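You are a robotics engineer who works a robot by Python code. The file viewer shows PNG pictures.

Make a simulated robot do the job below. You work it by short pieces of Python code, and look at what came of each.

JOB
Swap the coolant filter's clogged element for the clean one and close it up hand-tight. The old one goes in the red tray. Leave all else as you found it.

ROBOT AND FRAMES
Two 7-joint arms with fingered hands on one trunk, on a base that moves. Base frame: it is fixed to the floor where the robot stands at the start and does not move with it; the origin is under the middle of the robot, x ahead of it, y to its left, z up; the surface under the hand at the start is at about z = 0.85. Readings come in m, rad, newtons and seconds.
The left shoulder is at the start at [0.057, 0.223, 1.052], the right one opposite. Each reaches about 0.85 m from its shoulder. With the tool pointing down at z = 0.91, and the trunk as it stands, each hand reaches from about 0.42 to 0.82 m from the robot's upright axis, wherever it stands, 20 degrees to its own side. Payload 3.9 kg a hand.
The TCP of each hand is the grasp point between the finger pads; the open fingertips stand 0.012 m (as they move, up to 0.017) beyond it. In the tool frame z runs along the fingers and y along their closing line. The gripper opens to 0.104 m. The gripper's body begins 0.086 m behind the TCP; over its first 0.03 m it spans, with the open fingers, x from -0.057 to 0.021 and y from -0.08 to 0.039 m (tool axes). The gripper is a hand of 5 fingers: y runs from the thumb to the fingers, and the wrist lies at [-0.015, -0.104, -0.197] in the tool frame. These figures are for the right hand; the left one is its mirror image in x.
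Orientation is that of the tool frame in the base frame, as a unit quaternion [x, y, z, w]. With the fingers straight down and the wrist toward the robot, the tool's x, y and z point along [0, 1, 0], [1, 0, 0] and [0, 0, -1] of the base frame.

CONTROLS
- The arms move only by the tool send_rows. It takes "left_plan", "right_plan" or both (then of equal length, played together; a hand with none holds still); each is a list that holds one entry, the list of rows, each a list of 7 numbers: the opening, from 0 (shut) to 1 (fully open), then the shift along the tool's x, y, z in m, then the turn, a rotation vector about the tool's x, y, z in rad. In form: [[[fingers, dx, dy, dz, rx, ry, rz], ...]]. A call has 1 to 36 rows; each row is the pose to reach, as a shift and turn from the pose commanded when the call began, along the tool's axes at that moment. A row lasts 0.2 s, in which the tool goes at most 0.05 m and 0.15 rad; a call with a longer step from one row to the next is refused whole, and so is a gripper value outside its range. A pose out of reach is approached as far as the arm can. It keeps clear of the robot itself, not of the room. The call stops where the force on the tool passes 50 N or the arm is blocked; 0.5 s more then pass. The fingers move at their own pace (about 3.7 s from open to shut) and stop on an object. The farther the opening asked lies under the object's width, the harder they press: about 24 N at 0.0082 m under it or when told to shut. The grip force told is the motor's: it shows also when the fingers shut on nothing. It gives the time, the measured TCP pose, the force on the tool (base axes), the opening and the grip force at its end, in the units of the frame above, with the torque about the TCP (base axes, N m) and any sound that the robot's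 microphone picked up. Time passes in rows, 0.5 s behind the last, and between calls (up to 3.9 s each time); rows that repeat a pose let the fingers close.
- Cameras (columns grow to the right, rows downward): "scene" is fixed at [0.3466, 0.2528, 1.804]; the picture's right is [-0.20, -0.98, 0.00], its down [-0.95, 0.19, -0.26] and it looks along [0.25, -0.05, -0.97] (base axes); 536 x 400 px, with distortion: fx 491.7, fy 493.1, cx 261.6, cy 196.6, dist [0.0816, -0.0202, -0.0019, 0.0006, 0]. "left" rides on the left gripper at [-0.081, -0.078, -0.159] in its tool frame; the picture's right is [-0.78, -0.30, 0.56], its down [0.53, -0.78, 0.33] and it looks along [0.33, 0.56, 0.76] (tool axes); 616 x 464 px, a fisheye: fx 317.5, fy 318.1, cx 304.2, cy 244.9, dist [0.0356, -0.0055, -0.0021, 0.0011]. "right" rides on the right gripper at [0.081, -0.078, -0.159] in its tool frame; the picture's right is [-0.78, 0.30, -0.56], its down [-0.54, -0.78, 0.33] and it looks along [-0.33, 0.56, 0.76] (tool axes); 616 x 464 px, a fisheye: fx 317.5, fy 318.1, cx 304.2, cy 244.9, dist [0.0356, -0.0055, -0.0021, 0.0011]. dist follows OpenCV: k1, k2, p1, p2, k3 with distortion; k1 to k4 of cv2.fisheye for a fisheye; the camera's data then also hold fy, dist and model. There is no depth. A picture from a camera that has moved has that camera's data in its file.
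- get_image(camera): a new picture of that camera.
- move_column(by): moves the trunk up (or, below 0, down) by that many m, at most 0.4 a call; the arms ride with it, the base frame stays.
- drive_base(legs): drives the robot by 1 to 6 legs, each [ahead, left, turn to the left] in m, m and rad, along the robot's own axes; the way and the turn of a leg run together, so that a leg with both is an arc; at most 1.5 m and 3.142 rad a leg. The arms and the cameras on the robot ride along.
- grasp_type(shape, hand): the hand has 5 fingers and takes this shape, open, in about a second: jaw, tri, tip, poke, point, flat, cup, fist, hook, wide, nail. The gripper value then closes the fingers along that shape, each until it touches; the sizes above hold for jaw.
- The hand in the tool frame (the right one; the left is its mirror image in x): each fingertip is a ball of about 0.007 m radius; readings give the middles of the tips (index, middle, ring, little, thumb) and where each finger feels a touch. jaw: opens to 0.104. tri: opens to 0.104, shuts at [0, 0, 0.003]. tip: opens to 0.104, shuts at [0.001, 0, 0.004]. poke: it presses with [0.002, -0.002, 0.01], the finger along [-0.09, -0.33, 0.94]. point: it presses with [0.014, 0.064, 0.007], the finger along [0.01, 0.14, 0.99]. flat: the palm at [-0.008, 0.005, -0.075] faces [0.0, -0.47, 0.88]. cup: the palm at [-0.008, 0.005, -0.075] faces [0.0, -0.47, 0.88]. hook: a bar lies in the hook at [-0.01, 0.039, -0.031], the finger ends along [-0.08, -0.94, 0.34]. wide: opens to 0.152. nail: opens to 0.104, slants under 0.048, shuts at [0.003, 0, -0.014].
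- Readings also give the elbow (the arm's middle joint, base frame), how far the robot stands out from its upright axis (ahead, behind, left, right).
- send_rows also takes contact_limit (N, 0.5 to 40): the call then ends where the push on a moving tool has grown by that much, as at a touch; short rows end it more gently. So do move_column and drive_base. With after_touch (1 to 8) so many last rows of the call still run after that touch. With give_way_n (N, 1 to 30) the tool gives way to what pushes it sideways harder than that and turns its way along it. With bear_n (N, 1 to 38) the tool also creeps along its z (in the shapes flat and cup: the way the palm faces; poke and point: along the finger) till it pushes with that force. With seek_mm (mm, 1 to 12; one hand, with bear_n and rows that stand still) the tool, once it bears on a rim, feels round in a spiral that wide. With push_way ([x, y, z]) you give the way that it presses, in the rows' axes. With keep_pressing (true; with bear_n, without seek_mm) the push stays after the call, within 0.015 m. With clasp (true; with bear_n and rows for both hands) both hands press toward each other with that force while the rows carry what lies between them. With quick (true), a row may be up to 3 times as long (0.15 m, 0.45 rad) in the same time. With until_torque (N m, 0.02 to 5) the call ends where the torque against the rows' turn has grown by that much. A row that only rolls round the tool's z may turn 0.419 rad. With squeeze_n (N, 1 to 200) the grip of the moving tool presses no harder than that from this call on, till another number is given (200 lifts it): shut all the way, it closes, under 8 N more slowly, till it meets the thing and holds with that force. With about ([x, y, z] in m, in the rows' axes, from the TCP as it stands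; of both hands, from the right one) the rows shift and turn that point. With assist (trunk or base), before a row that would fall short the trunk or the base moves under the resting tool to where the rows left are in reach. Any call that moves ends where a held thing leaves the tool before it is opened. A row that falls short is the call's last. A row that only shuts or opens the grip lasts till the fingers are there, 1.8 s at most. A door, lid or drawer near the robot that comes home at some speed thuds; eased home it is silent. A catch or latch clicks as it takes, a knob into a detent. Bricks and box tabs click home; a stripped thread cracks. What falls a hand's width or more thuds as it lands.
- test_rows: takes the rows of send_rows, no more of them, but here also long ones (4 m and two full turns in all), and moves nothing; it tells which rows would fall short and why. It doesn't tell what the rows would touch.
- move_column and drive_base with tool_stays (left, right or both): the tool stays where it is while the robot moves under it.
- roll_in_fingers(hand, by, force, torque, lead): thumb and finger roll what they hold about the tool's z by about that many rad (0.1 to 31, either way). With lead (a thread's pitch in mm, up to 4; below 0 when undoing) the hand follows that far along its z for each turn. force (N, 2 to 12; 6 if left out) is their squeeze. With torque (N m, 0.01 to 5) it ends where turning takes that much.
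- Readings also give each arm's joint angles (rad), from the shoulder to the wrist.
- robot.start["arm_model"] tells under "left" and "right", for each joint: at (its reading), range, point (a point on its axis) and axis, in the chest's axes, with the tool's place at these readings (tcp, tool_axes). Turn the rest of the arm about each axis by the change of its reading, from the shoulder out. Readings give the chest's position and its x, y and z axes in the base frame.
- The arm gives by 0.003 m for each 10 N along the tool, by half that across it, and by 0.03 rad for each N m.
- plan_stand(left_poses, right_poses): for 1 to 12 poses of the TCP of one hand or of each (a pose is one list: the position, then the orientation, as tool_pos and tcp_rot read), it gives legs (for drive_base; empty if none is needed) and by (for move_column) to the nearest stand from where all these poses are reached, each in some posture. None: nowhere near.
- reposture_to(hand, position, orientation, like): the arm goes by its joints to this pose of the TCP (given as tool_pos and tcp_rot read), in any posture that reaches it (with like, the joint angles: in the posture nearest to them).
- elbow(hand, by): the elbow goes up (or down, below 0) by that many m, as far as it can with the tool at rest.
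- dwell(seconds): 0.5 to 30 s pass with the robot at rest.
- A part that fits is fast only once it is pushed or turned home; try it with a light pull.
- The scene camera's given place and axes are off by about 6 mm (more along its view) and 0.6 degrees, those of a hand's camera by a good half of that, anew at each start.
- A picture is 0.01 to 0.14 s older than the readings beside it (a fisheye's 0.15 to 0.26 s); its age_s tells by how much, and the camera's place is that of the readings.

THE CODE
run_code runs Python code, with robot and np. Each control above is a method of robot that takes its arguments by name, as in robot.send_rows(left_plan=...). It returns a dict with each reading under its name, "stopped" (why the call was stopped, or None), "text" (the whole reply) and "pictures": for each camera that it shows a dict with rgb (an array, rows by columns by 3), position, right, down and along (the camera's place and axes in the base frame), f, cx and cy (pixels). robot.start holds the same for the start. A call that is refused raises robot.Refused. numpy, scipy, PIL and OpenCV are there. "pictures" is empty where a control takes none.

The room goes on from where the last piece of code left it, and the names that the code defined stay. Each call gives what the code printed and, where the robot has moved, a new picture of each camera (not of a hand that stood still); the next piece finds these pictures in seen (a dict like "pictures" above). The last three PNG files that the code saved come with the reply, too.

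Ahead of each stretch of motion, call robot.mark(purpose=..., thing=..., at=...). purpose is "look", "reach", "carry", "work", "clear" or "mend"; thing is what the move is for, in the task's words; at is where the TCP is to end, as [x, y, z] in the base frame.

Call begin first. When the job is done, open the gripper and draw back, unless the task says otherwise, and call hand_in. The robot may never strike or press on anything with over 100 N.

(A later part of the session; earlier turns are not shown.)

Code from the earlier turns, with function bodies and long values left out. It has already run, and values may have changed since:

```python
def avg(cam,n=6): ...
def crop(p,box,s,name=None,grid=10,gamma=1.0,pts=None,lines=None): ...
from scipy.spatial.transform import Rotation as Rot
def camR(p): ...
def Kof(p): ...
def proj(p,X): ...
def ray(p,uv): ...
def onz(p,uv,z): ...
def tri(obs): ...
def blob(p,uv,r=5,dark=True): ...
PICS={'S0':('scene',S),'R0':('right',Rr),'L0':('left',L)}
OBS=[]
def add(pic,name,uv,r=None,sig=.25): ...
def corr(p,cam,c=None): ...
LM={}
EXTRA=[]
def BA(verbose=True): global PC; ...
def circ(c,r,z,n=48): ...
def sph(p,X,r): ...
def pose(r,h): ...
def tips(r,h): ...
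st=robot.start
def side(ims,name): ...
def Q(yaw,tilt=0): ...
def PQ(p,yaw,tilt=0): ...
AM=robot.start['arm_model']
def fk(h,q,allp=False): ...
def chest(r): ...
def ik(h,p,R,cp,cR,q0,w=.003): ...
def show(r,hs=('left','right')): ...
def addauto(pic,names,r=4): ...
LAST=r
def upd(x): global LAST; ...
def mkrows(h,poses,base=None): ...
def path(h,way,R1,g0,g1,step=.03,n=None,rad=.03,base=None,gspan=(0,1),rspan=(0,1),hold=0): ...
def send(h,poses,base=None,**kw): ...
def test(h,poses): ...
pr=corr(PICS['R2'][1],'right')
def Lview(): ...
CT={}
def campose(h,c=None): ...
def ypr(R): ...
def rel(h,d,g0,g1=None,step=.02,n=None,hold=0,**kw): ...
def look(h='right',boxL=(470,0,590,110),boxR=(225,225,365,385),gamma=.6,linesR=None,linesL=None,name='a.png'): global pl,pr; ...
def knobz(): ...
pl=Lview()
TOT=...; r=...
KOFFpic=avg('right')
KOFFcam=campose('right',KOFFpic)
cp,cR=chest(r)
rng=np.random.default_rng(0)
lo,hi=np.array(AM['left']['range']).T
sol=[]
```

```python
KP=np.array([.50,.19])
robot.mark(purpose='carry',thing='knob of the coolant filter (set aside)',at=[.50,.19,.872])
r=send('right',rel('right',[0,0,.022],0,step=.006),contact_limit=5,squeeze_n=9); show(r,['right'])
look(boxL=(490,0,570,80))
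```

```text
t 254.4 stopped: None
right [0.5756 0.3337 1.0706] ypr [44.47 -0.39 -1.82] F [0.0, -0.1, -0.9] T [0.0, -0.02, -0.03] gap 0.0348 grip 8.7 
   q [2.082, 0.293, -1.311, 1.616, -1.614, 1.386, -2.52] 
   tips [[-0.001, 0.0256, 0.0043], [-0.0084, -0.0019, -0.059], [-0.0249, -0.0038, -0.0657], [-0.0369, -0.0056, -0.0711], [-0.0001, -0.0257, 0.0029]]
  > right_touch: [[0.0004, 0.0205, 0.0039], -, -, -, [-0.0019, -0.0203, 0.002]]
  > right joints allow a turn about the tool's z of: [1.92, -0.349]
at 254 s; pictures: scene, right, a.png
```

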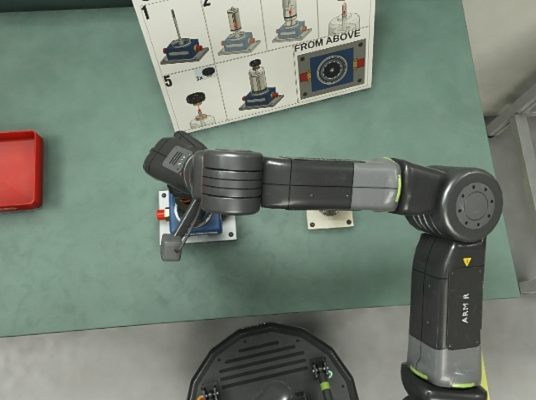

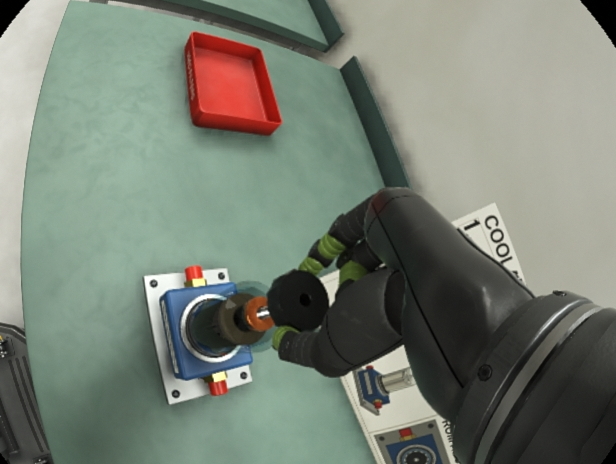

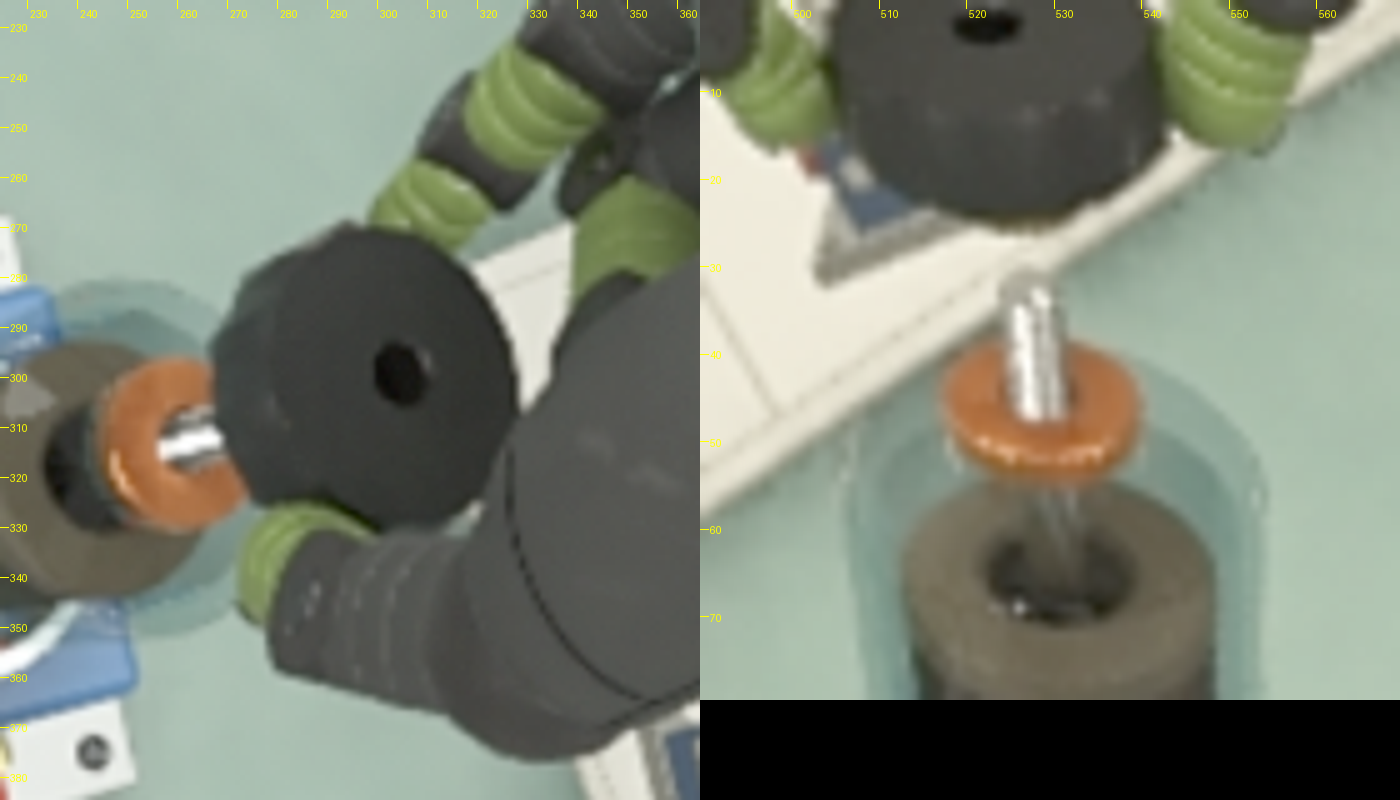

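```python
KH=(pr,pl,pose(r,'right'))
p,R=pose(r,'right'); R1=Rot.from_euler('z',-14.5,degrees=True)*R
ps=path('right',[[.53,.23,1.07],[*KP,.98],[*KP,.888]],R1,0,0,step=.04,rad=.05)
print(test('right',ps).split('\n')[0])
r=send('right',ps); show(r,['right'])
r=send('right',rel('right',[0,0,-.02],0,n=12),contact_limit=2); show(r,['right'])
look()
```

```text
every row is in reach
t 257.3 stopped: None
right [0.5008 0.1885 0.8895] ypr [30.11 -0.58 -1.92] F [-0.5, -0.6, -0.5] T [-0.02, -0.02, 0.03] gap 0.0347 grip 9.1 
   q [1.78, 0.801, -1.477, 2.365, -2.051, 1.342, -2.051] 
   tips [[-0.001, 0.0256, 0.0043], [-0.0084, -0.0019, -0.059], [-0.0249, -0.0038, -0.0657], [-0.0369, -0.0056, -0.0711], [-0.0001, -0.0257, 0.0029]]
  > right_touch: [[-0.0001, 0.0205, 0.004], -, -, -, [-0.0002, -0.021, 0.0024]]
  > right joints allow a turn about the tool's z of: [5.585, -0.524]
t 260.4 stopped: stopped in row 12 (right hand): the force on the tool changed by as much as was asked; the commanded pose now lies on the row's line, as far along as the tool got
right [0.4999 0.1891 0.8696] ypr [30.1  -0.42 -1.88] F [0.5, -0.2, -0.4] T [0.07, 0.05, 0.02] gap 0.0347 grip 9.4 
   q [1.731, 0.799, -1.508, 2.37, -2.126, 1.325, -2.035] 
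   tips [[-0.001, 0.0256, 0.0043], [-0.0084, -0.0019, -0.059], [-0.0249, -0.0038, -0.0657], [-0.0369, -0.0056, -0.0711], [-0.0001, -0.0257, 0.0029]]
  > right_touch: [[0.0001, 0.0199, 0.0044], -, -, -, [-0.0005, -0.0211, 0.0036]]
  > right joints allow a turn about the tool's z of: [5.585, -0.524]
  > stopped in row 12 (right hand): the force on the tool changed by as much as was asked; the commanded pose now lies on the row's line, as far along as the tool got
at 260 s; pictures: scene, right, a.png
```

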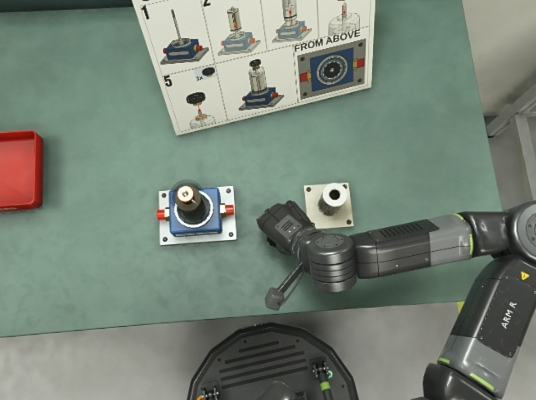

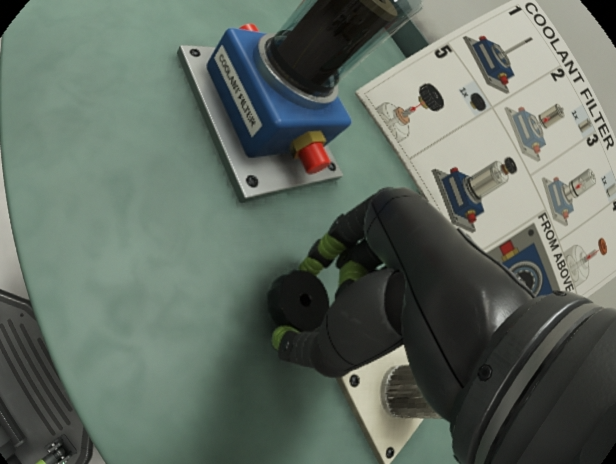

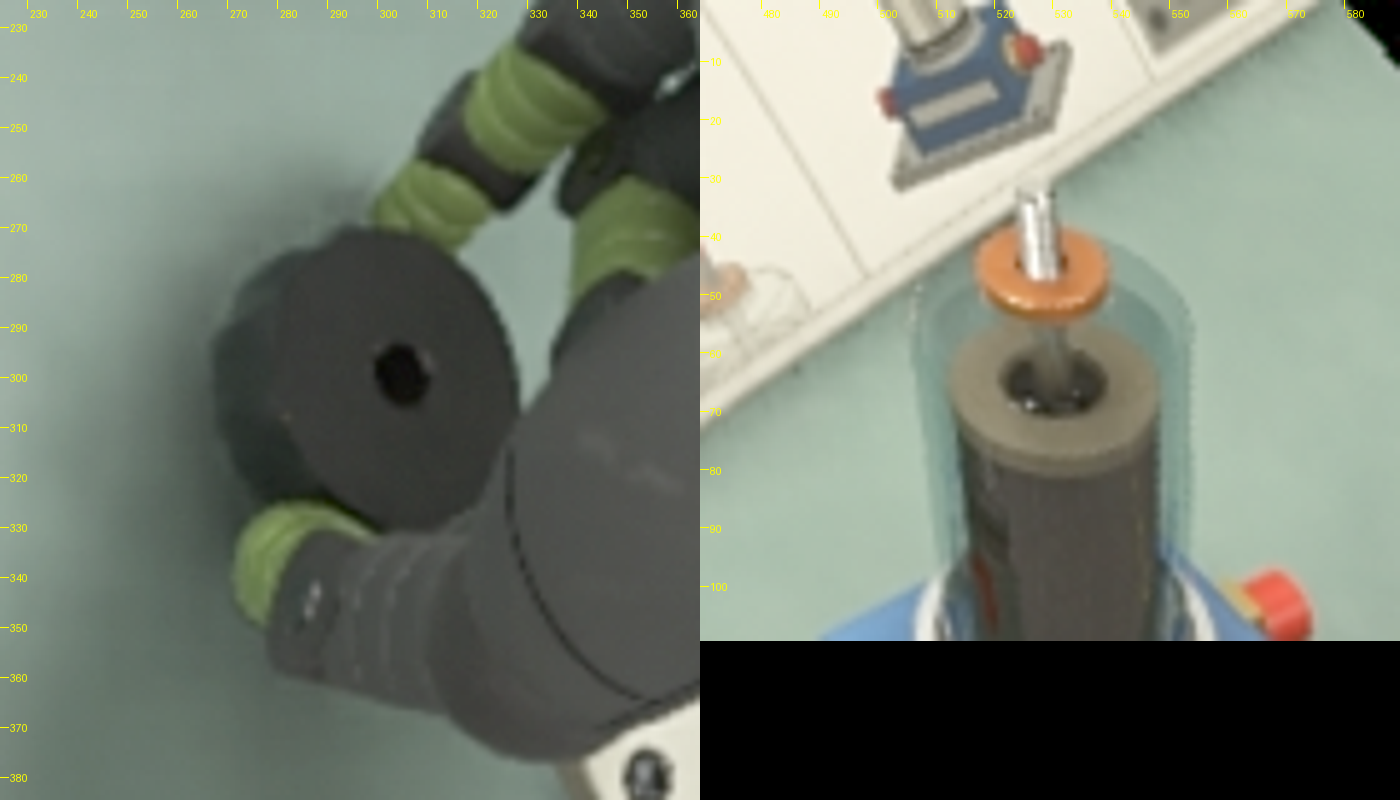

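```python
KSET=pose(r,'right')
PICS['R5']=('right',avg('right',10)); addauto('R5',['F1','F4','T3','T4'],7); BA()
q=PC['R5']
side([crop(q,(370,75,450,145),9).rotate(0),crop(q,(440,150,525,235),8)],'a.png')
pl=Lview(); A=LM['Ktop']
mod=[(.004,1.036),(.0122,1.0185),(.0122,1.0145),(.005,1.0185)]
side([crop(pl,(500,22,560,82),12,gamma=1.3),crop(pl,(500,22,560,82),12,lines=[proj(pl,circ(A,a,b)) for a,b in mod+[(.028,1.003),(.028,1.008)]])],'b.png')
side([crop(q,(250,0,430,120),5,gamma=.8),crop(q,(550,225,616,300),7)],'c.png')
```

```text
R5 F1 [-0.72  0.9 ]
R5 F4 [-0.61  0.8 ]
R5 T3 [-4.66 -3.76]
R5 T4 [-0.88  0.9 ]
cost 70.56106802205461
scene [ 0.0001  0.0011 -0.0009 -0.0032  0.0024 -0.0008]
right [ 0.     -0.0001 -0.0038 -0.001   0.0014  0.0017]
left [ 0.0018 -0.0004  0.001  -0.0016  0.0027 -0.0042]
C1 [0.7509 0.3468 0.8549] [0.0034 0.002  0.0052]
C2 [ 0.7752 -0.0726  0.8532] [0.0034 0.0027 0.0046]
Etop [0.5439 0.0754 0.9403] [0.0011 0.001  0.0021]
F1 [0.5257 0.2753 0.8582] [0.0009 0.0009 0.002 ]
F2 [0.6132 0.2642 0.8582] [0.001 0.001 0.002]
F3 [0.6293 0.391  0.8582] [0.001 0.001 0.002]
F4 [0.5418 0.402  0.8582] [0.0009 0.001  0.002 ]
K2 [0.5774 0.3331 1.0443] [0.0009 0.0009 0.0019]
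Ktop [0.5774 0.3332 1.0417] [0.0009 0.0009 0.0019]
T1 [0.504  0.0441 0.8571] [0.0011 0.0011 0.0021]
T3 [0.5843 0.107  0.8571] [0.0011 0.0011 0.0021]
T4 [0.5129 0.1152 0.8571] [0.0011 0.001  0.0021]
  resid ('R4', 'F1') [0.1185 0.5495]
  resid ('R5', 'T3') [3.0209 3.3237]
  resid ('R5', 'T4') [-0.2124 -0.5229]
at 260 s; pictures: a.png, b.png, c.png
```

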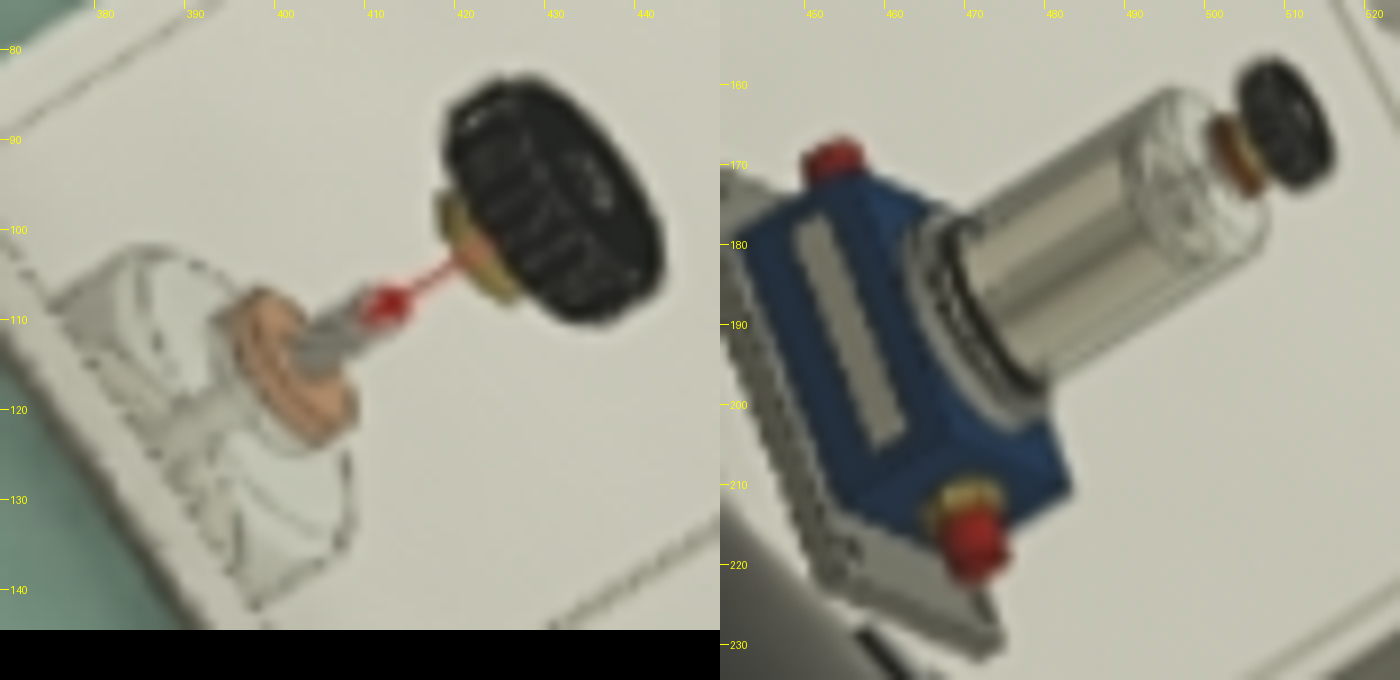

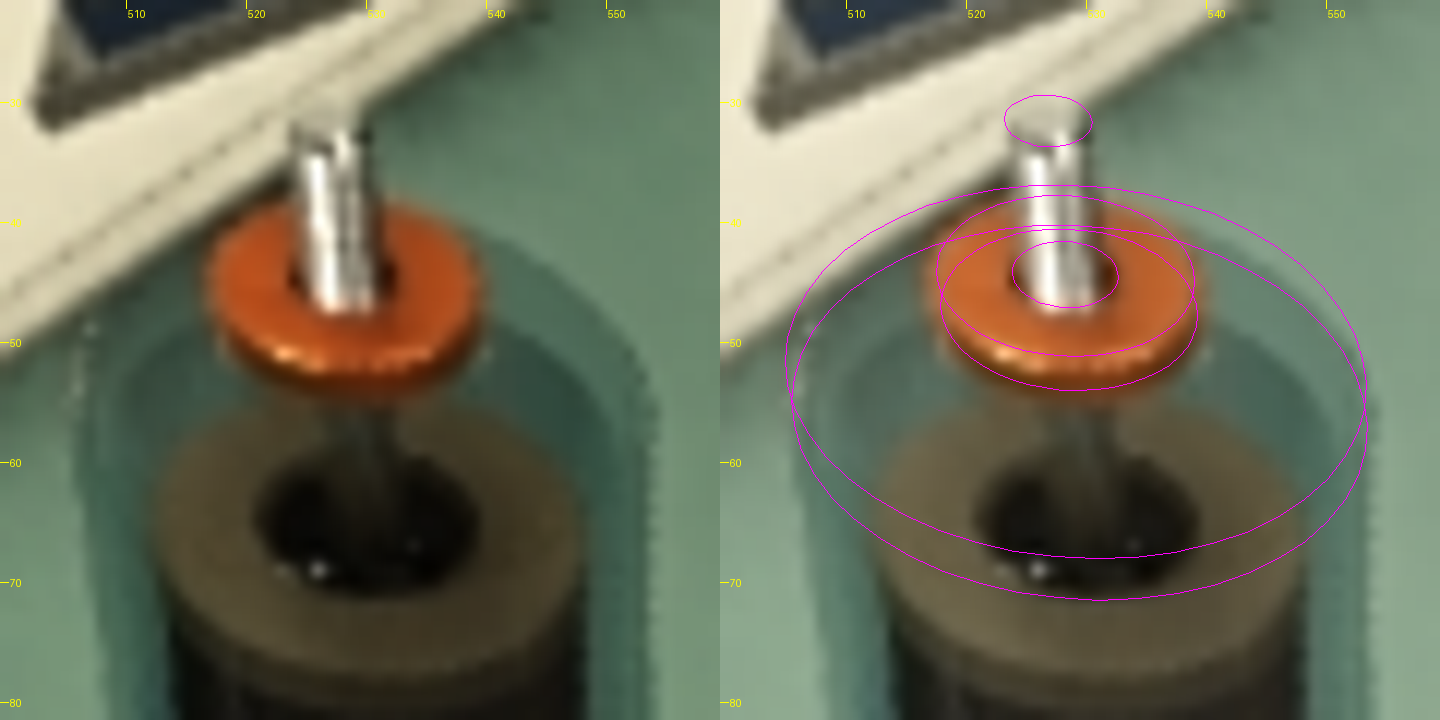

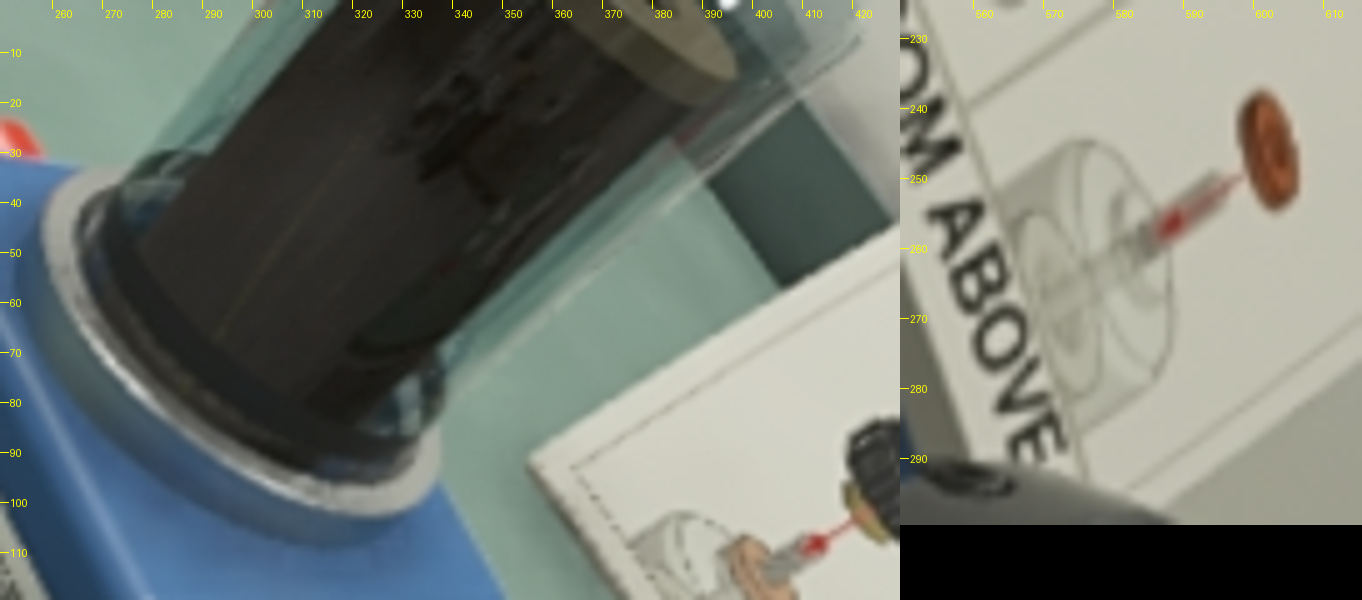

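```python
OBS[:]=[o for o in OBS if o[:2]!=('R5','T3')]; BA(False)
def meas(h):
    a=pose(LAST,h); b=campose(h); return (a[0]+b[0])/2,Rot.concatenate([a[1],b[1]]).mean()
EST={h:meas(h) for h in('left','right')}
def mv(plans,**kw):
    n=max(len(v) for v in plans.values()); plans={h:v+[v[-1]]*(n-len(v)) for h,v in plans.items()}
    x=upd(robot.send_rows(**{h+'_plan':[mkrows(h,v,EST[h])] for h,v in plans.items()},**kw))
    for h,v in plans.items():
        m=meas(h)
        if x['stopped'] or any(k in kw for k in('bear_n','give_way_n')) or np.linalg.norm(m[0]-v[-1][0])>.005: EST[h]=m
        else: EST[h]=(v[-1][0]+.35*(m[0]-v[-1][0]),Rot.concatenate([v[-1][1],m[1]]).mean([.65,.35]))
    show(x,list(plans)); 
    for h in plans: print('   EST',h,EST[h][0],ypr(EST[h][1]))
    return x
def P_(h,way,R1,g0,g1,**kw): return path(h,way,EST[h][1] if R1 is None else R1,g0,g1,base=EST[h],**kw)
def D_(h,d,g0,g1=None,**kw): return P_(h,[EST[h][0]+np.array(d)],None,g0,g0 if g1 is None else g1,**kw)
def H_(h,g,n=1): return [(EST[h][0],EST[h][1],g)]*n
def then(ps,g,n=1): return ps+[(ps[-1][0],ps[-1][1],g)]*n
def show(r,hs=('left','right')):
    print('t',r.get('time_s'),'stopped:',r['stopped'])
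    for h in hs:
        p,R=pose(r,h); print(h,p,'ypr',ypr(R),'F',r[h+'_force'],'T',r[h+'_torque'],'gap',r[h+'_finger_gap'],'grip',r[h+'_grip_force'],'\n   q',r[h+'_joint angles'],'\n   tips',(np.array(r[h+'_fingertips'])*1000).round(1).tolist())
    for l in r['text'].split('\n'):
        if l.split(':')[0] not in st and l!=r['stopped'] and not any(l.startswith(o) for o in('left','right') if o not in hs): print('  >',l)
KSETest=EST['right']
AX=np.array([.5758,.333])
robot.mark(purpose='clear',thing='knob of the coolant filter',at=[.5,.19,.90])
r=mv({'right':H_('right',.52)+D_('right',[0,0,.02],.52,n=2)})
robot.mark(purpose='reach',thing='sealing washer',at=[*AX,1.021])
r=mv({'right':P_('right',[[.5,.19,1.03],[.545,.27,1.075],[*AX,1.07],[*AX,1.032]],Q(35),.52,.42,step=.04,rad=.05)})
look(boxL=(490,0,570,80))
```

```text
t 262.7 stopped: None
right [0.4991 0.1902 0.8872] ypr [30.1  -0.42 -1.88] F [-0.2, -0.3, 0.1] T [-0.02, -0.01, 0.0] gap 0.0546 grip 0.1 
   q [1.77, 0.794, -1.475, 2.365, -2.061, 1.346, -2.046] 
   tips [[-1.3, 33.2, 4.3], [-7.9, -4.3, -47.6], [-25.6, -7.2, -54.8], [-36.6, -7.8, -61.6], [-0.1, -34.0, 3.1]]
  > right joints allow a turn about the tool's z of: [5.585, -0.524]
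   EST right [0.4995 0.1894 0.8891] [30.16 -0.46 -1.96]
t 265.6 stopped: None
right [0.5777 0.3328 1.031 ] ypr [34.72  0.11  0.2 ] F [-0.4, 0.4, -0.5] T [-0.02, -0.02, 0.03] gap 0.0438 grip 0.0 
   q [2.018, 0.297, -1.349, 1.7, -1.74, 1.4, -2.283] 
   tips [[0.0, 29.8, 3.9], [-7.9, -4.3, -47.6], [-25.6, -7.2, -54.8], [-36.2, -8.4, -62.7], [0.1, -30.9, 3.0]]
  > right joints allow a turn about the tool's z of: [1.92, -0.524]
   EST right [0.5764 0.3328 1.0318] [34.93  0.06  0.04]
at 266 s; pictures: scene, right, a.png
```

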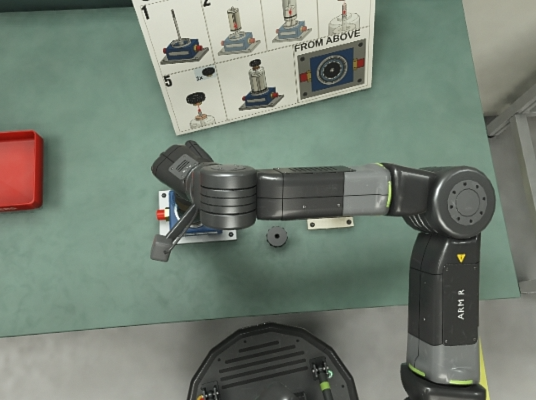

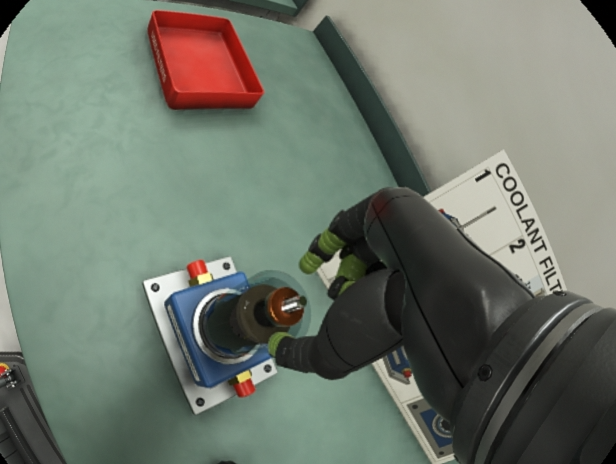

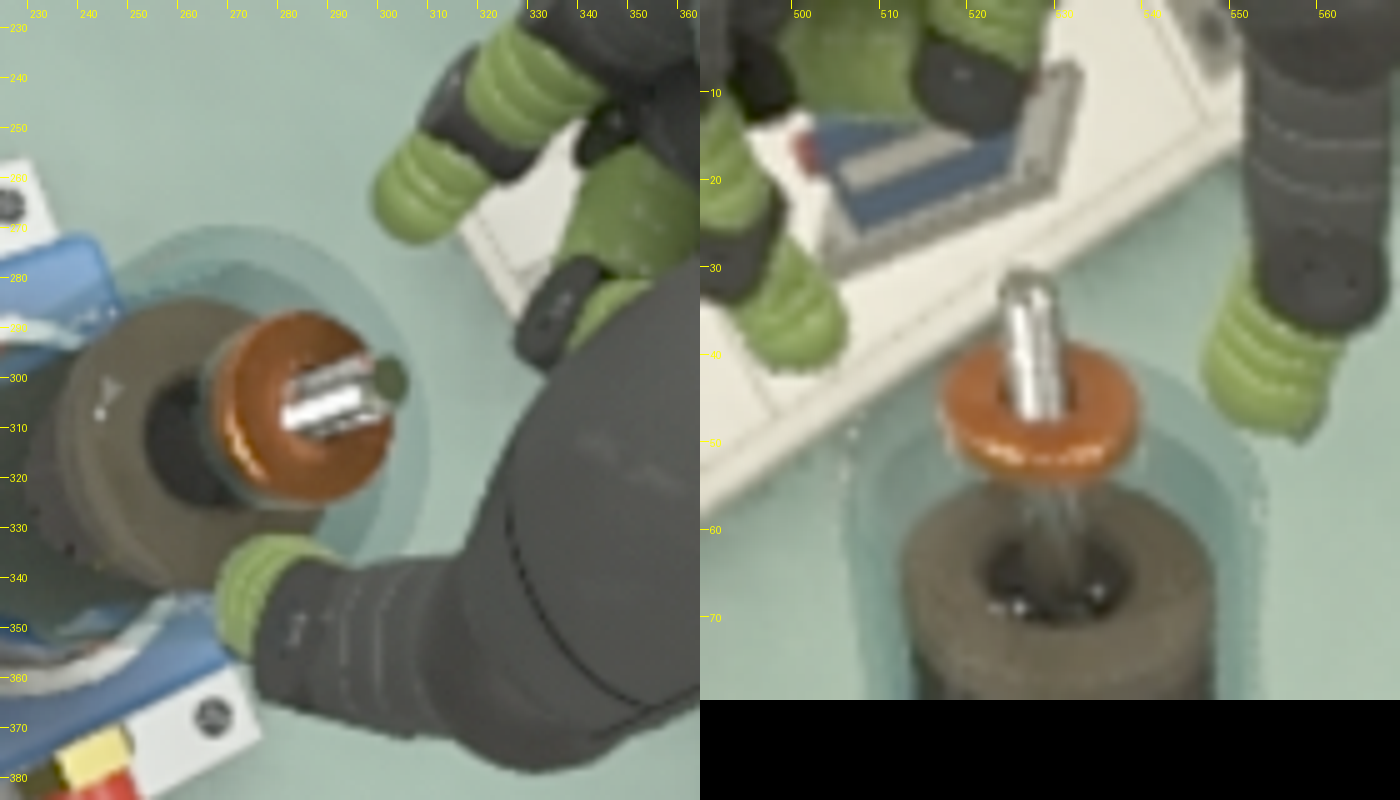

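```python
PICS['R6']=('right',avg('right')); addauto('R6',['F1','F2','F3','F4'],5); add('R6','Rod',(302.6,300.2)); add('L1','Rod',(526.8,31.3),sig=.4)
EXTRA.append(lambda X:(X['Rod']-X['Ktop'])[:2]/.0002); BA(False); print(LM['Rod'])
q=PC['R6']; pl=Lview()
a=tri([(q,(308.2,264.6)),(pl,(500.7,36))]); b=tri([(q,(279.7,343.5)),(pl,(553.8,42))]); print(a,b,(a[0]+b[0])/2)
W=tri([(q,(286.6,305.2)),(pl,(528.2,44.8))]); print(W)
mod=[circ(W[0],.0132,W[0][2]-.0007),circ(W[0],.0132,W[0][2]-.004),circ(W[0],.005,W[0][2]),circ(LM['Rod'],.0032,LM['Rod'][2]),circ(LM['Rod'],.0285,1.003)]
side([crop(q,(235,260,320,350),8,lines=[proj(q,m) for m in mod],gamma=.7),crop(pl,(500,22,560,82),12,lines=[proj(pl,m) for m in mod])],'a.png')
```

```text
R6 F1 [-0.25  0.28]
R6 F2 [-0.64  0.54]
R6 F3 [-0.66  0.6 ]
R6 F4 [-0.2   0.77]
[0.577  0.3327 1.0359]
(array([0.6027, 0.3499, 1.0255]), [[0.2, -0.2], [0.2, 0.1]]) (array([0.5526, 0.317 , 1.0279]), [[-0.3, 0.4], [-0.3, -0.2]]) [0.5777 0.3335 1.0267]
(array([0.5762, 0.3334, 1.0185]), [[0.2, -0.2], [0.1, 0.1]])
at 266 s; pictures: a.png
```

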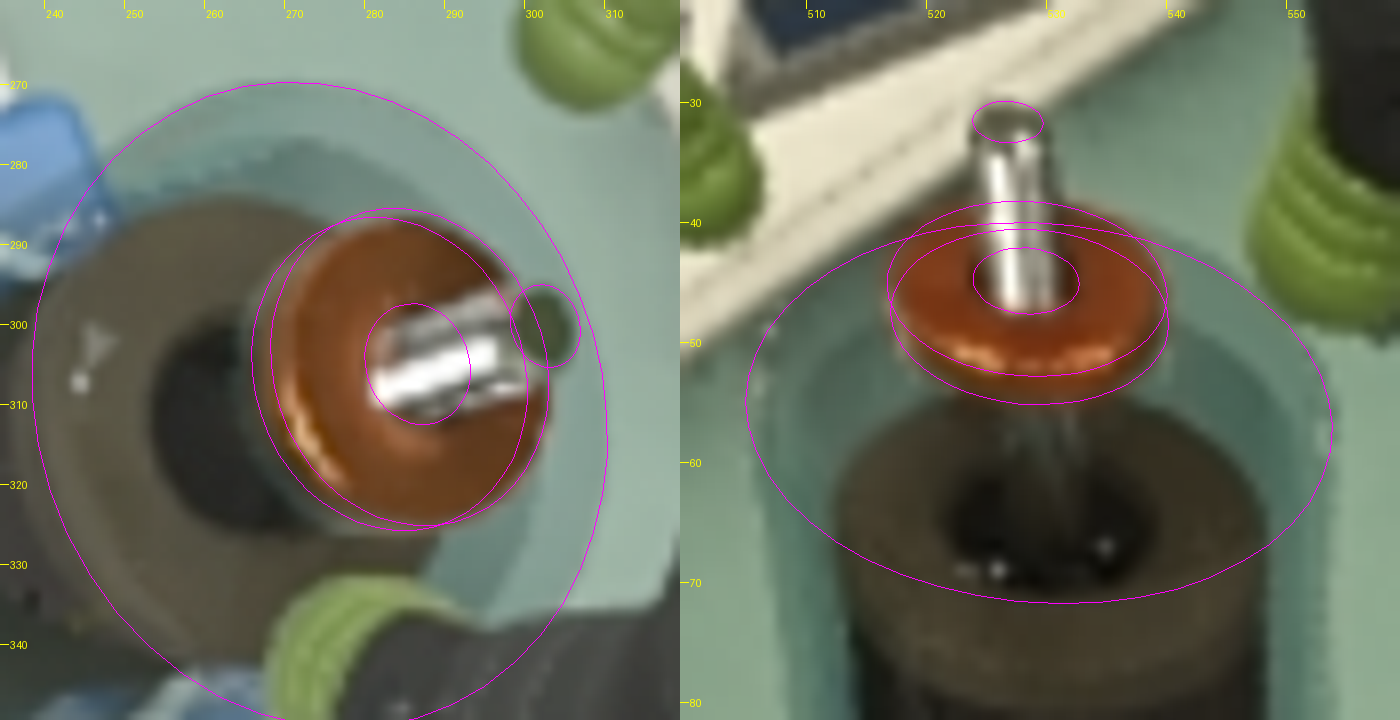

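```python
r=mv({'right':then(D_('right',[-.0006,0,-.0105],.42,.34,n=3),0,3)},squeeze_n=5)
look(boxL=(490,5,570,85),boxR=(245,250,345,360))
```

```text
t 268.3 stopped: None
right [0.577  0.3329 1.0218] ypr [34.72 -0.15  0.21] F [1.1, 0.5, 2.3] T [-0.01, -0.02, -0.02] gap 0.0199 grip 4.5 
   q [2.004, 0.305, -1.36, 1.723, -1.758, 1.388, -2.269] 
   tips [[0.4, 16.5, 3.6], [-8.4, -4.2, -54.4], [-25.9, -7.5, -61.9], [-36.0, -6.9, -68.0], [-0.6, -18.7, 3.0]]
  > right_mean force: [0.28, 0.26, 2.99]
  > right_touch: [[0.0022, 0.0141, 0.0072], -, -, -, [-0.0006, -0.0125, 0.0042]]
  > right joints allow a turn about the tool's z of: [1.92, -0.524]
   EST right [0.5758 0.3327 1.0215] [34.88  0.01  0.07]
at 268 s; pictures: scene, right, a.png
```

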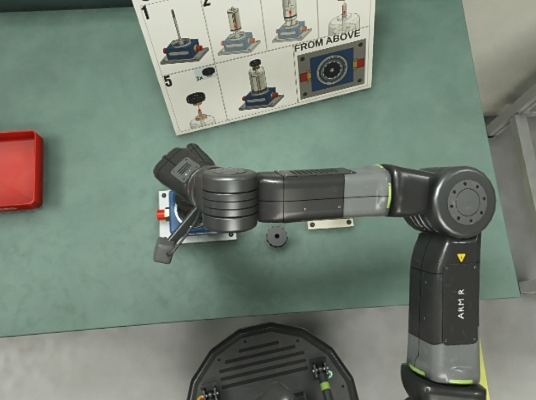

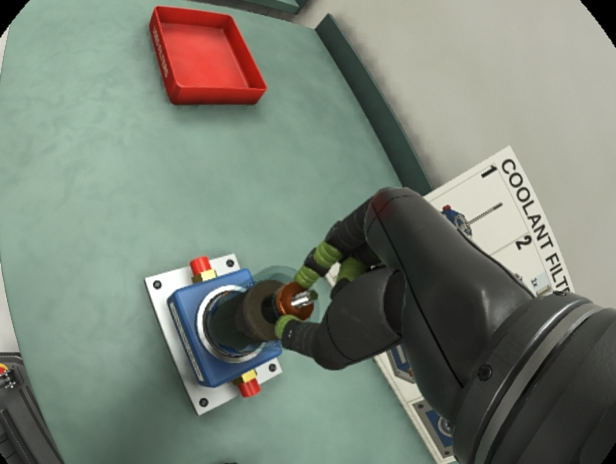

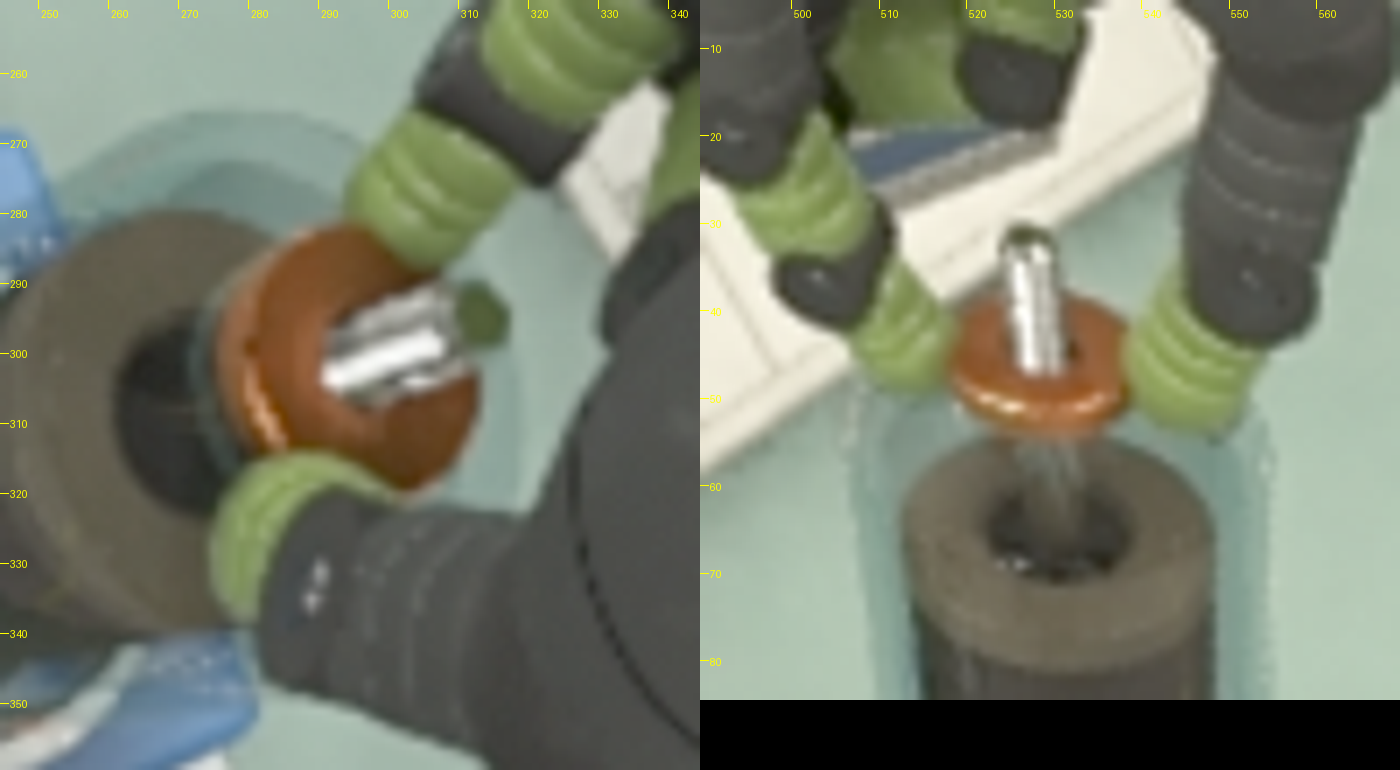

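```python
robot.mark(purpose='mend',thing='sealing washer (grip lower)',at=[*AX,1.0185])
r=mv({'right':H_('right',.31)+then(D_('right',[.0003,.0003,-.003],.31,n=2),0,3)},squeeze_n=5)
look(boxL=(490,5,570,85),boxR=(245,250,345,360))
```

```text
t 271.3 stopped: None
right [0.5769 0.333  1.0208] ypr [34.82 -0.05  0.15] F [-0.3, -0.2, 5.7] T [-0.02, 0.04, 0.01] gap 0.0225 grip 5.1 
   q [2.002, 0.3, -1.36, 1.717, -1.759, 1.386, -2.269] 
   tips [[-0.4, 15.9, 3.1], [-9.4, -4.6, -53.8], [-25.9, -7.5, -61.9], [-35.7, -7.1, -67.4], [-1.2, -20.4, 2.6]]
  > right_mean force: [-0.08, -0.53, 5.56]
  > right_touch: [[0.0016, 0.014, 0.0074], -, -, -, [0.0012, -0.0191, 0.008]]
  > right joints allow a turn about the tool's z of: [1.92, -0.524]
   EST right [0.576  0.3333 1.0199] [34.88 -0.01  0.08]
at 271 s; pictures: scene, a.png
```

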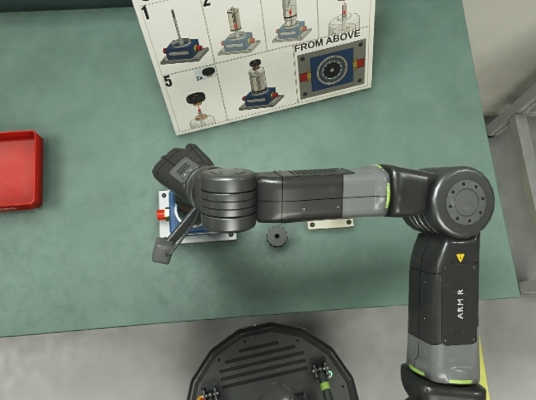

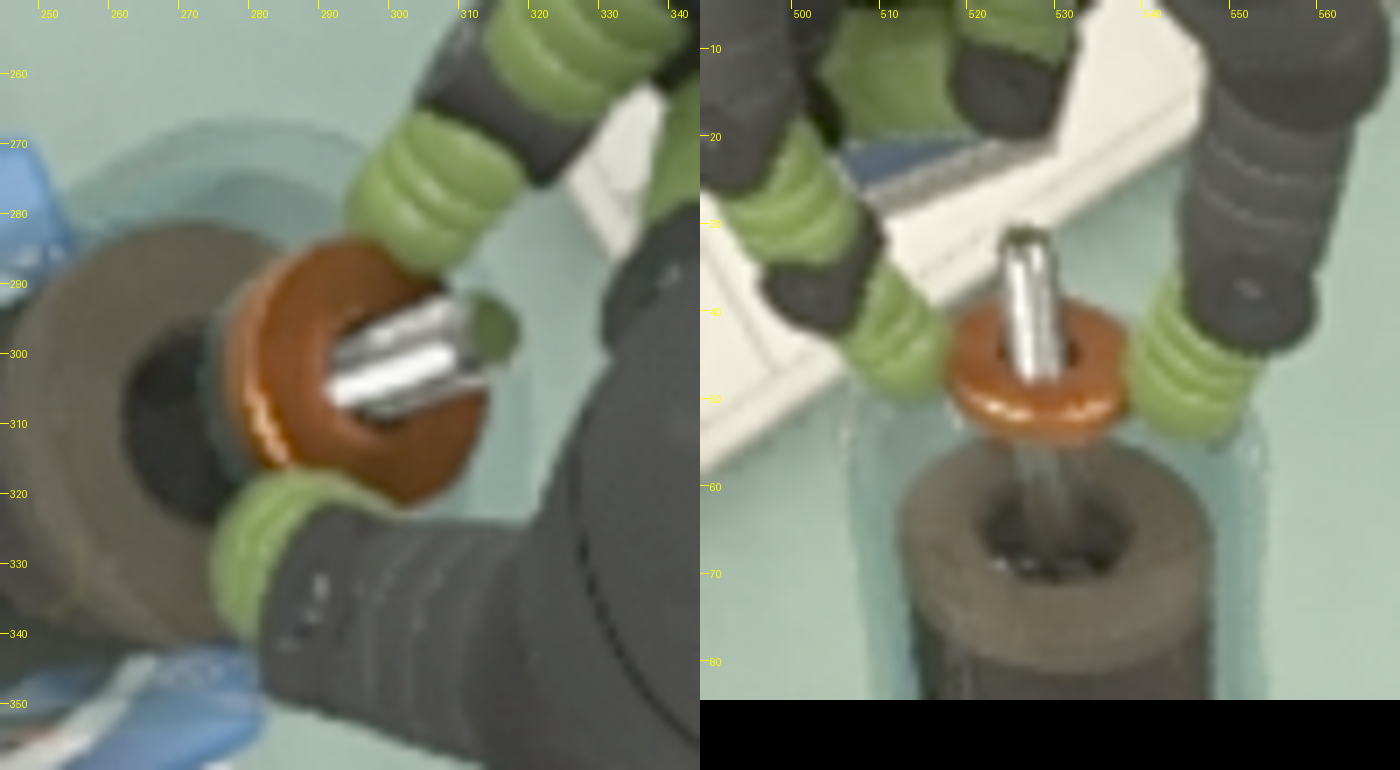

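```python
WP=np.array([.585,.19])
robot.mark(purpose='carry',thing='sealing washer (set aside)',at=[*WP,.86])
r=mv({'right':D_('right',[0,0,.009],0,n=3)},squeeze_n=5)
look(boxL=(490,5,570,85),boxR=(245,250,345,360))
```

```text
t 272.2 stopped: None
right [0.5766 0.3336 1.0293] ypr [34.72  0.05  0.1 ] F [-0.4, 0.4, 0.5] T [0.03, 0.0, -0.04] gap 0.0224 grip 4.9 
   q [2.014, 0.298, -1.353, 1.707, -1.744, 1.396, -2.278] 
   tips [[-0.4, 15.9, 3.1], [-8.7, -2.6, -57.1], [-24.4, -4.1, -63.8], [-37.0, -6.0, -69.0], [-1.2, -20.4, 2.6]]
  > right_touch: [[0.0, 0.0107, 0.0029], -, -, -, [-0.0012, -0.0143, 0.0028]]
  > right joints allow a turn about the tool's z of: [1.92, -0.524]
   EST right [0.5762 0.3332 1.0292] [34.85  0.01  0.07]
at 272 s; pictures: scene, right, a.png
```

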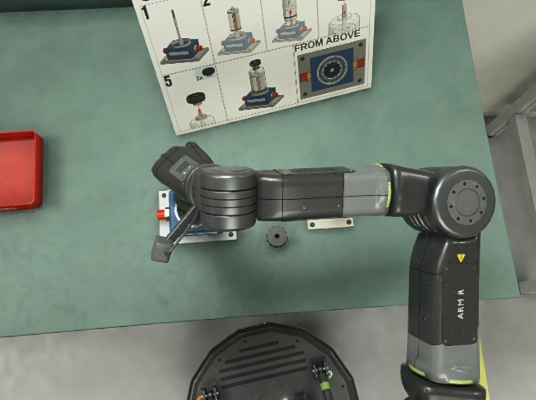

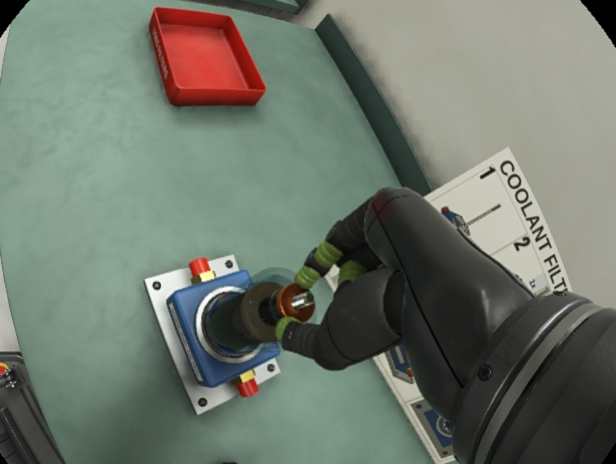

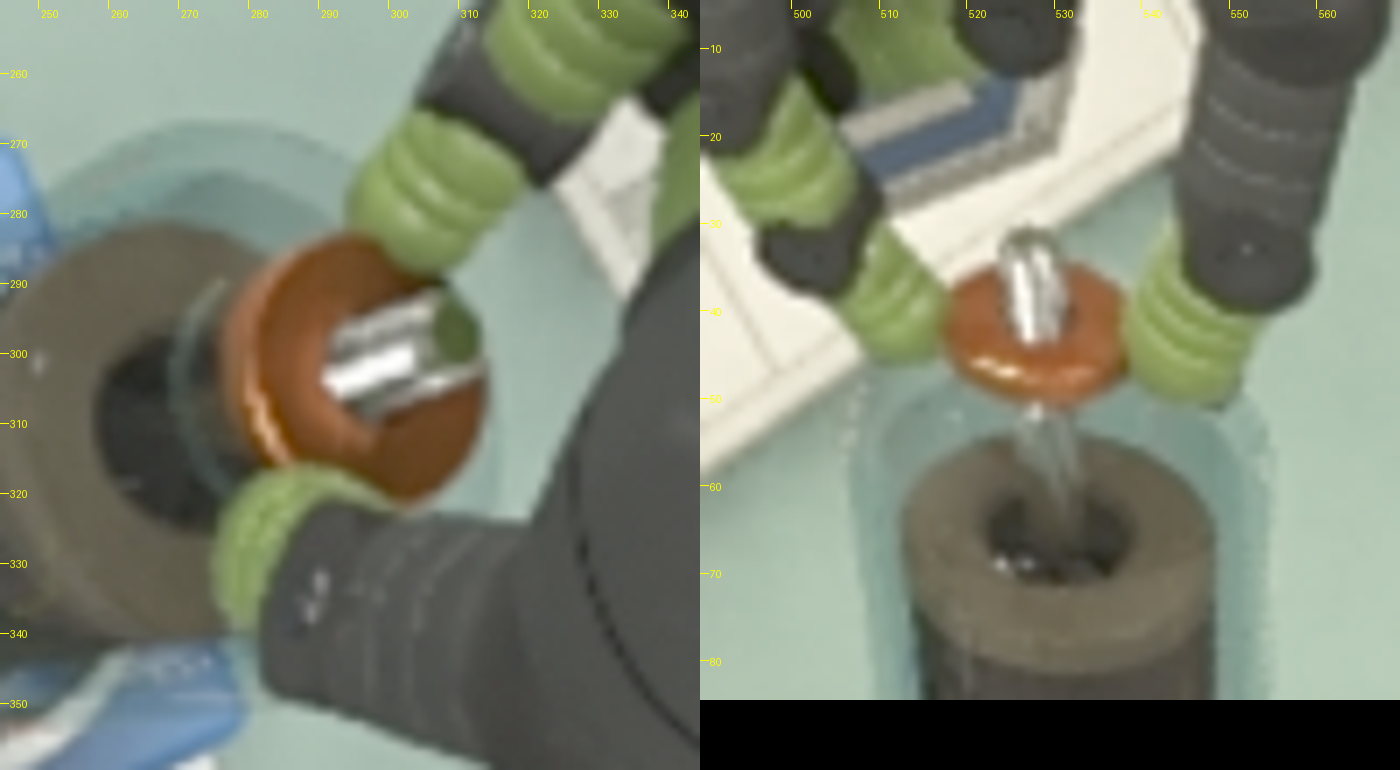

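```python
WG=EST['right']; WGpic=pr; WGleft=pl
def camat(h,p,R):
    q=dict(PICS['R1' if h=='right' else 'L1'][1]); q['position']=np.array(p)+R.apply(CT[h][0]); q['right'],q['down'],q['along']=(R*CT[h][1]).as_matrix().T; return corr(q,h)
cp,cR=chest(r); qR=np.array(r['right_joint angles']); qL=np.array(r['left_joint angles'])
for p in([.5,-.12,1.1],[.58,-.12,1.1],[.62,-.1,1.05],[.64,-.10,1.1],[.58,-.12,1.0]):
    for yaw in(15,25):
        q,e=ik('right',p,Q(yaw),cp,cR,qR); c=camat('right',p,Q(yaw))
        print(p,yaw,q.round(2),round(e,4),proj(c,[[.577,.333,z] for z in(.9,1.036,1.1)]).round(0).tolist())
qq=np.array([1.96,.66,-1.36,1.95,1.41,-1.37,.8])
for p,yaw in[([.576,.333,1.12],-35),([.576,.333,.98],-35),([.576,.333,1.15],-35),([.56,.52,.94],-35),([.72,.70,1.05],-10),([.72,.70,.93],-10),([.543,.076,.93],-35),([.543,.076,1.05],-35),([.543,.076,.93],-50)]:
    q,e=ik('left',p,Q(yaw),cp,cR,qq); print(p,yaw,q.round(2),round(e,4),(cp+cR@fk('left',q,True)[2][3]).round(2))
for tgt in([.576,.333,1.11],[.55,.40,1.11]):
  q1,_=ik('left',tgt,Q(-35),cp,cR,qq)
  for t in np.linspace(0,1,7):
    a,B,pts=fk('left',qL+t*(q1-qL),True); print((cp+cR@a).round(3),ypr(Rot.from_matrix(cR@B)),(cp+cR@pts[3]).round(2))
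```

```text
[0.5, -0.12, 1.1] 15 [ 2.19  1.41 -1.22  1.87 -1.41  1.69 -2.87] 0.0002 [[42.0, 60.0], [45.0, -20.0], [52.0, -67.0]]
[0.5, -0.12, 1.1] 25 [ 1.53  1.25 -0.4   1.82 -1.47  1.89 -3.  ] 0.0031 [[91.0, 50.0], [105.0, -26.0], [117.0, -69.0]]
[0.58, -0.12, 1.1] 15 [ 2.16  1.23 -1.3   1.63 -1.49  1.6  -2.95] 0.0003 [[-5.0, 83.0], [-15.0, -0.0], [-16.0, -51.0]]
[0.58, -0.12, 1.1] 25 [ 1.79  1.16 -0.79  1.66 -1.56  1.75 -3.  ] 0.0272 [[43.0, 63.0], [46.0, -18.0], [53.0, -65.0]]
[0.62, -0.1, 1.05] 15 [ 2.04  1.19 -1.33  1.64 -1.56  1.45 -2.92] 0.0003 [[-32.0, 78.0], [-48.0, -20.0], [-50.0, -80.0]]
[0.62, -0.1, 1.05] 25 [ 1.84  1.17 -1.08  1.66 -1.57  1.51 -3.  ] 0.025 [[19.0, 52.0], [19.0, -43.0], [26.0, -99.0]]
[0.64, -0.1, 1.1] 15 [ 2.14  1.07 -1.34  1.45 -1.54  1.53 -2.98] 0.0003 [[-38.0, 113.0], [-60.0, 29.0], [-68.0, -24.0]]
[0.64, -0.1, 1.1] 25 [ 1.98  1.07 -1.12  1.52 -1.57  1.59 -3.  ] 0.0349 [[8.0, 84.0], [1.0, 0.0], [2.0, -51.0]]
[0.58, -0.12, 1.0] 15 [ 1.94  1.38 -1.34  1.83 -1.55  1.35 -2.93] 0.0003 [[-13.0, 25.0], [-14.0, -83.0], [-6.0, -145.0]]
[0.58, -0.12, 1.0] 25 [ 1.58  1.34 -0.91  1.84 -1.57  1.44 -3.  ] 0.0265 [[44.0, 6.0], [59.0, -94.0], [74.0, -150.0]]
[0.576, 0.333, 1.12] -35 [ 2.2   0.59 -1.32  1.69  1.68 -1.46  0.58] 0.0 [0.4  0.66 1.18]
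[0.576, 0.333, 0.98] -35 [ 1.93  0.69 -1.4   1.96  1.42 -1.29  0.71] 0.0 [0.4  0.68 1.11]
[0.576, 0.333, 1.15] -35 [ 2.25  0.55 -1.31  1.6   1.73 -1.5   0.54] 0.0001 [0.39 0.65 1.2 ]
[0.56, 0.52, 0.94] -35 [ 1.8   1.24 -1.36  2.05  1.58 -1.17  0.22] 0.0001 [0.27 0.79 1.06]
[0.72, 0.7, 1.05] -10 [ 2.    0.92 -1.34  1.04  1.53 -1.39 -0.06] 0.0001 [0.35 0.74 1.11]
[0.72, 0.7, 0.93] -10 [ 1.76  1.04 -1.35  1.23  1.5  -1.15 -0.  ] 0.0001 [0.33 0.76 1.06]
[0.543, 0.076, 0.93] -35 [ 1.92 -0.07 -1.53  1.57  1.19 -1.28  1.1 ] 0.0001 [0.47 0.45 1.11]
[0.543, 0.076, 1.05] -35 [ 2.17 -0.08 -1.43  1.4   1.47 -1.34  0.95] 0.0001 [0.44 0.45 1.19]
[0.543, 0.076, 0.93] -50 [ 1.88 -0.02 -1.49  1.56  1.27 -1.17  0.78] 0.0001 [0.47 0.47 1.1 ]
[0.422 0.63  1.109] [ 0.45 -0.08  0.  ] [0.1  0.8  1.16]
[0.45  0.636 1.092] [ -0.61  -2.26 -13.02] [0.13 0.81 1.09]
[0.49  0.608 1.08 ] [ -5.71  -3.47 -21.97] [0.18 0.82 1.05]
[0.53  0.551 1.079] [-13.69  -4.25 -25.41] [0.26 0.8  1.04]
[0.558 0.475 1.089] [-22.72  -4.18 -22.63] [0.32 0.77 1.06]
[0.571 0.397 1.101] [-30.58  -2.63 -13.89] [0.37 0.72 1.11]
[0.576 0.333 1.11 ] [-35.    -0.01  -0.  ] [0.4  0.66 1.18]
[0.422 0.63  1.109] [ 0.45 -0.08  0.  ] [0.1  0.8  1.16]
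[0.442 0.636 1.093] [ -1.    -1.93 -10.73] [0.12 0.81 1.1 ]
[0.471 0.615 1.081] [ -6.03  -3.24 -18.15] [0.17 0.82 1.06]
[0.503 0.57  1.079] [-13.61  -4.26 -21.02] [0.22 0.81 1.05]
[0.528 0.512 1.087] [-22.25  -4.43 -18.74] [0.28 0.79 1.06]
[0.543 0.451 1.099] [-30.07  -3.02 -11.49] [0.33 0.75 1.1 ]
[0.55 0.4  1.11] [-35.    -0.01   0.  ] [0.36 0.71 1.16]
at 272 s; pictures: none, as the robot has not moved
```

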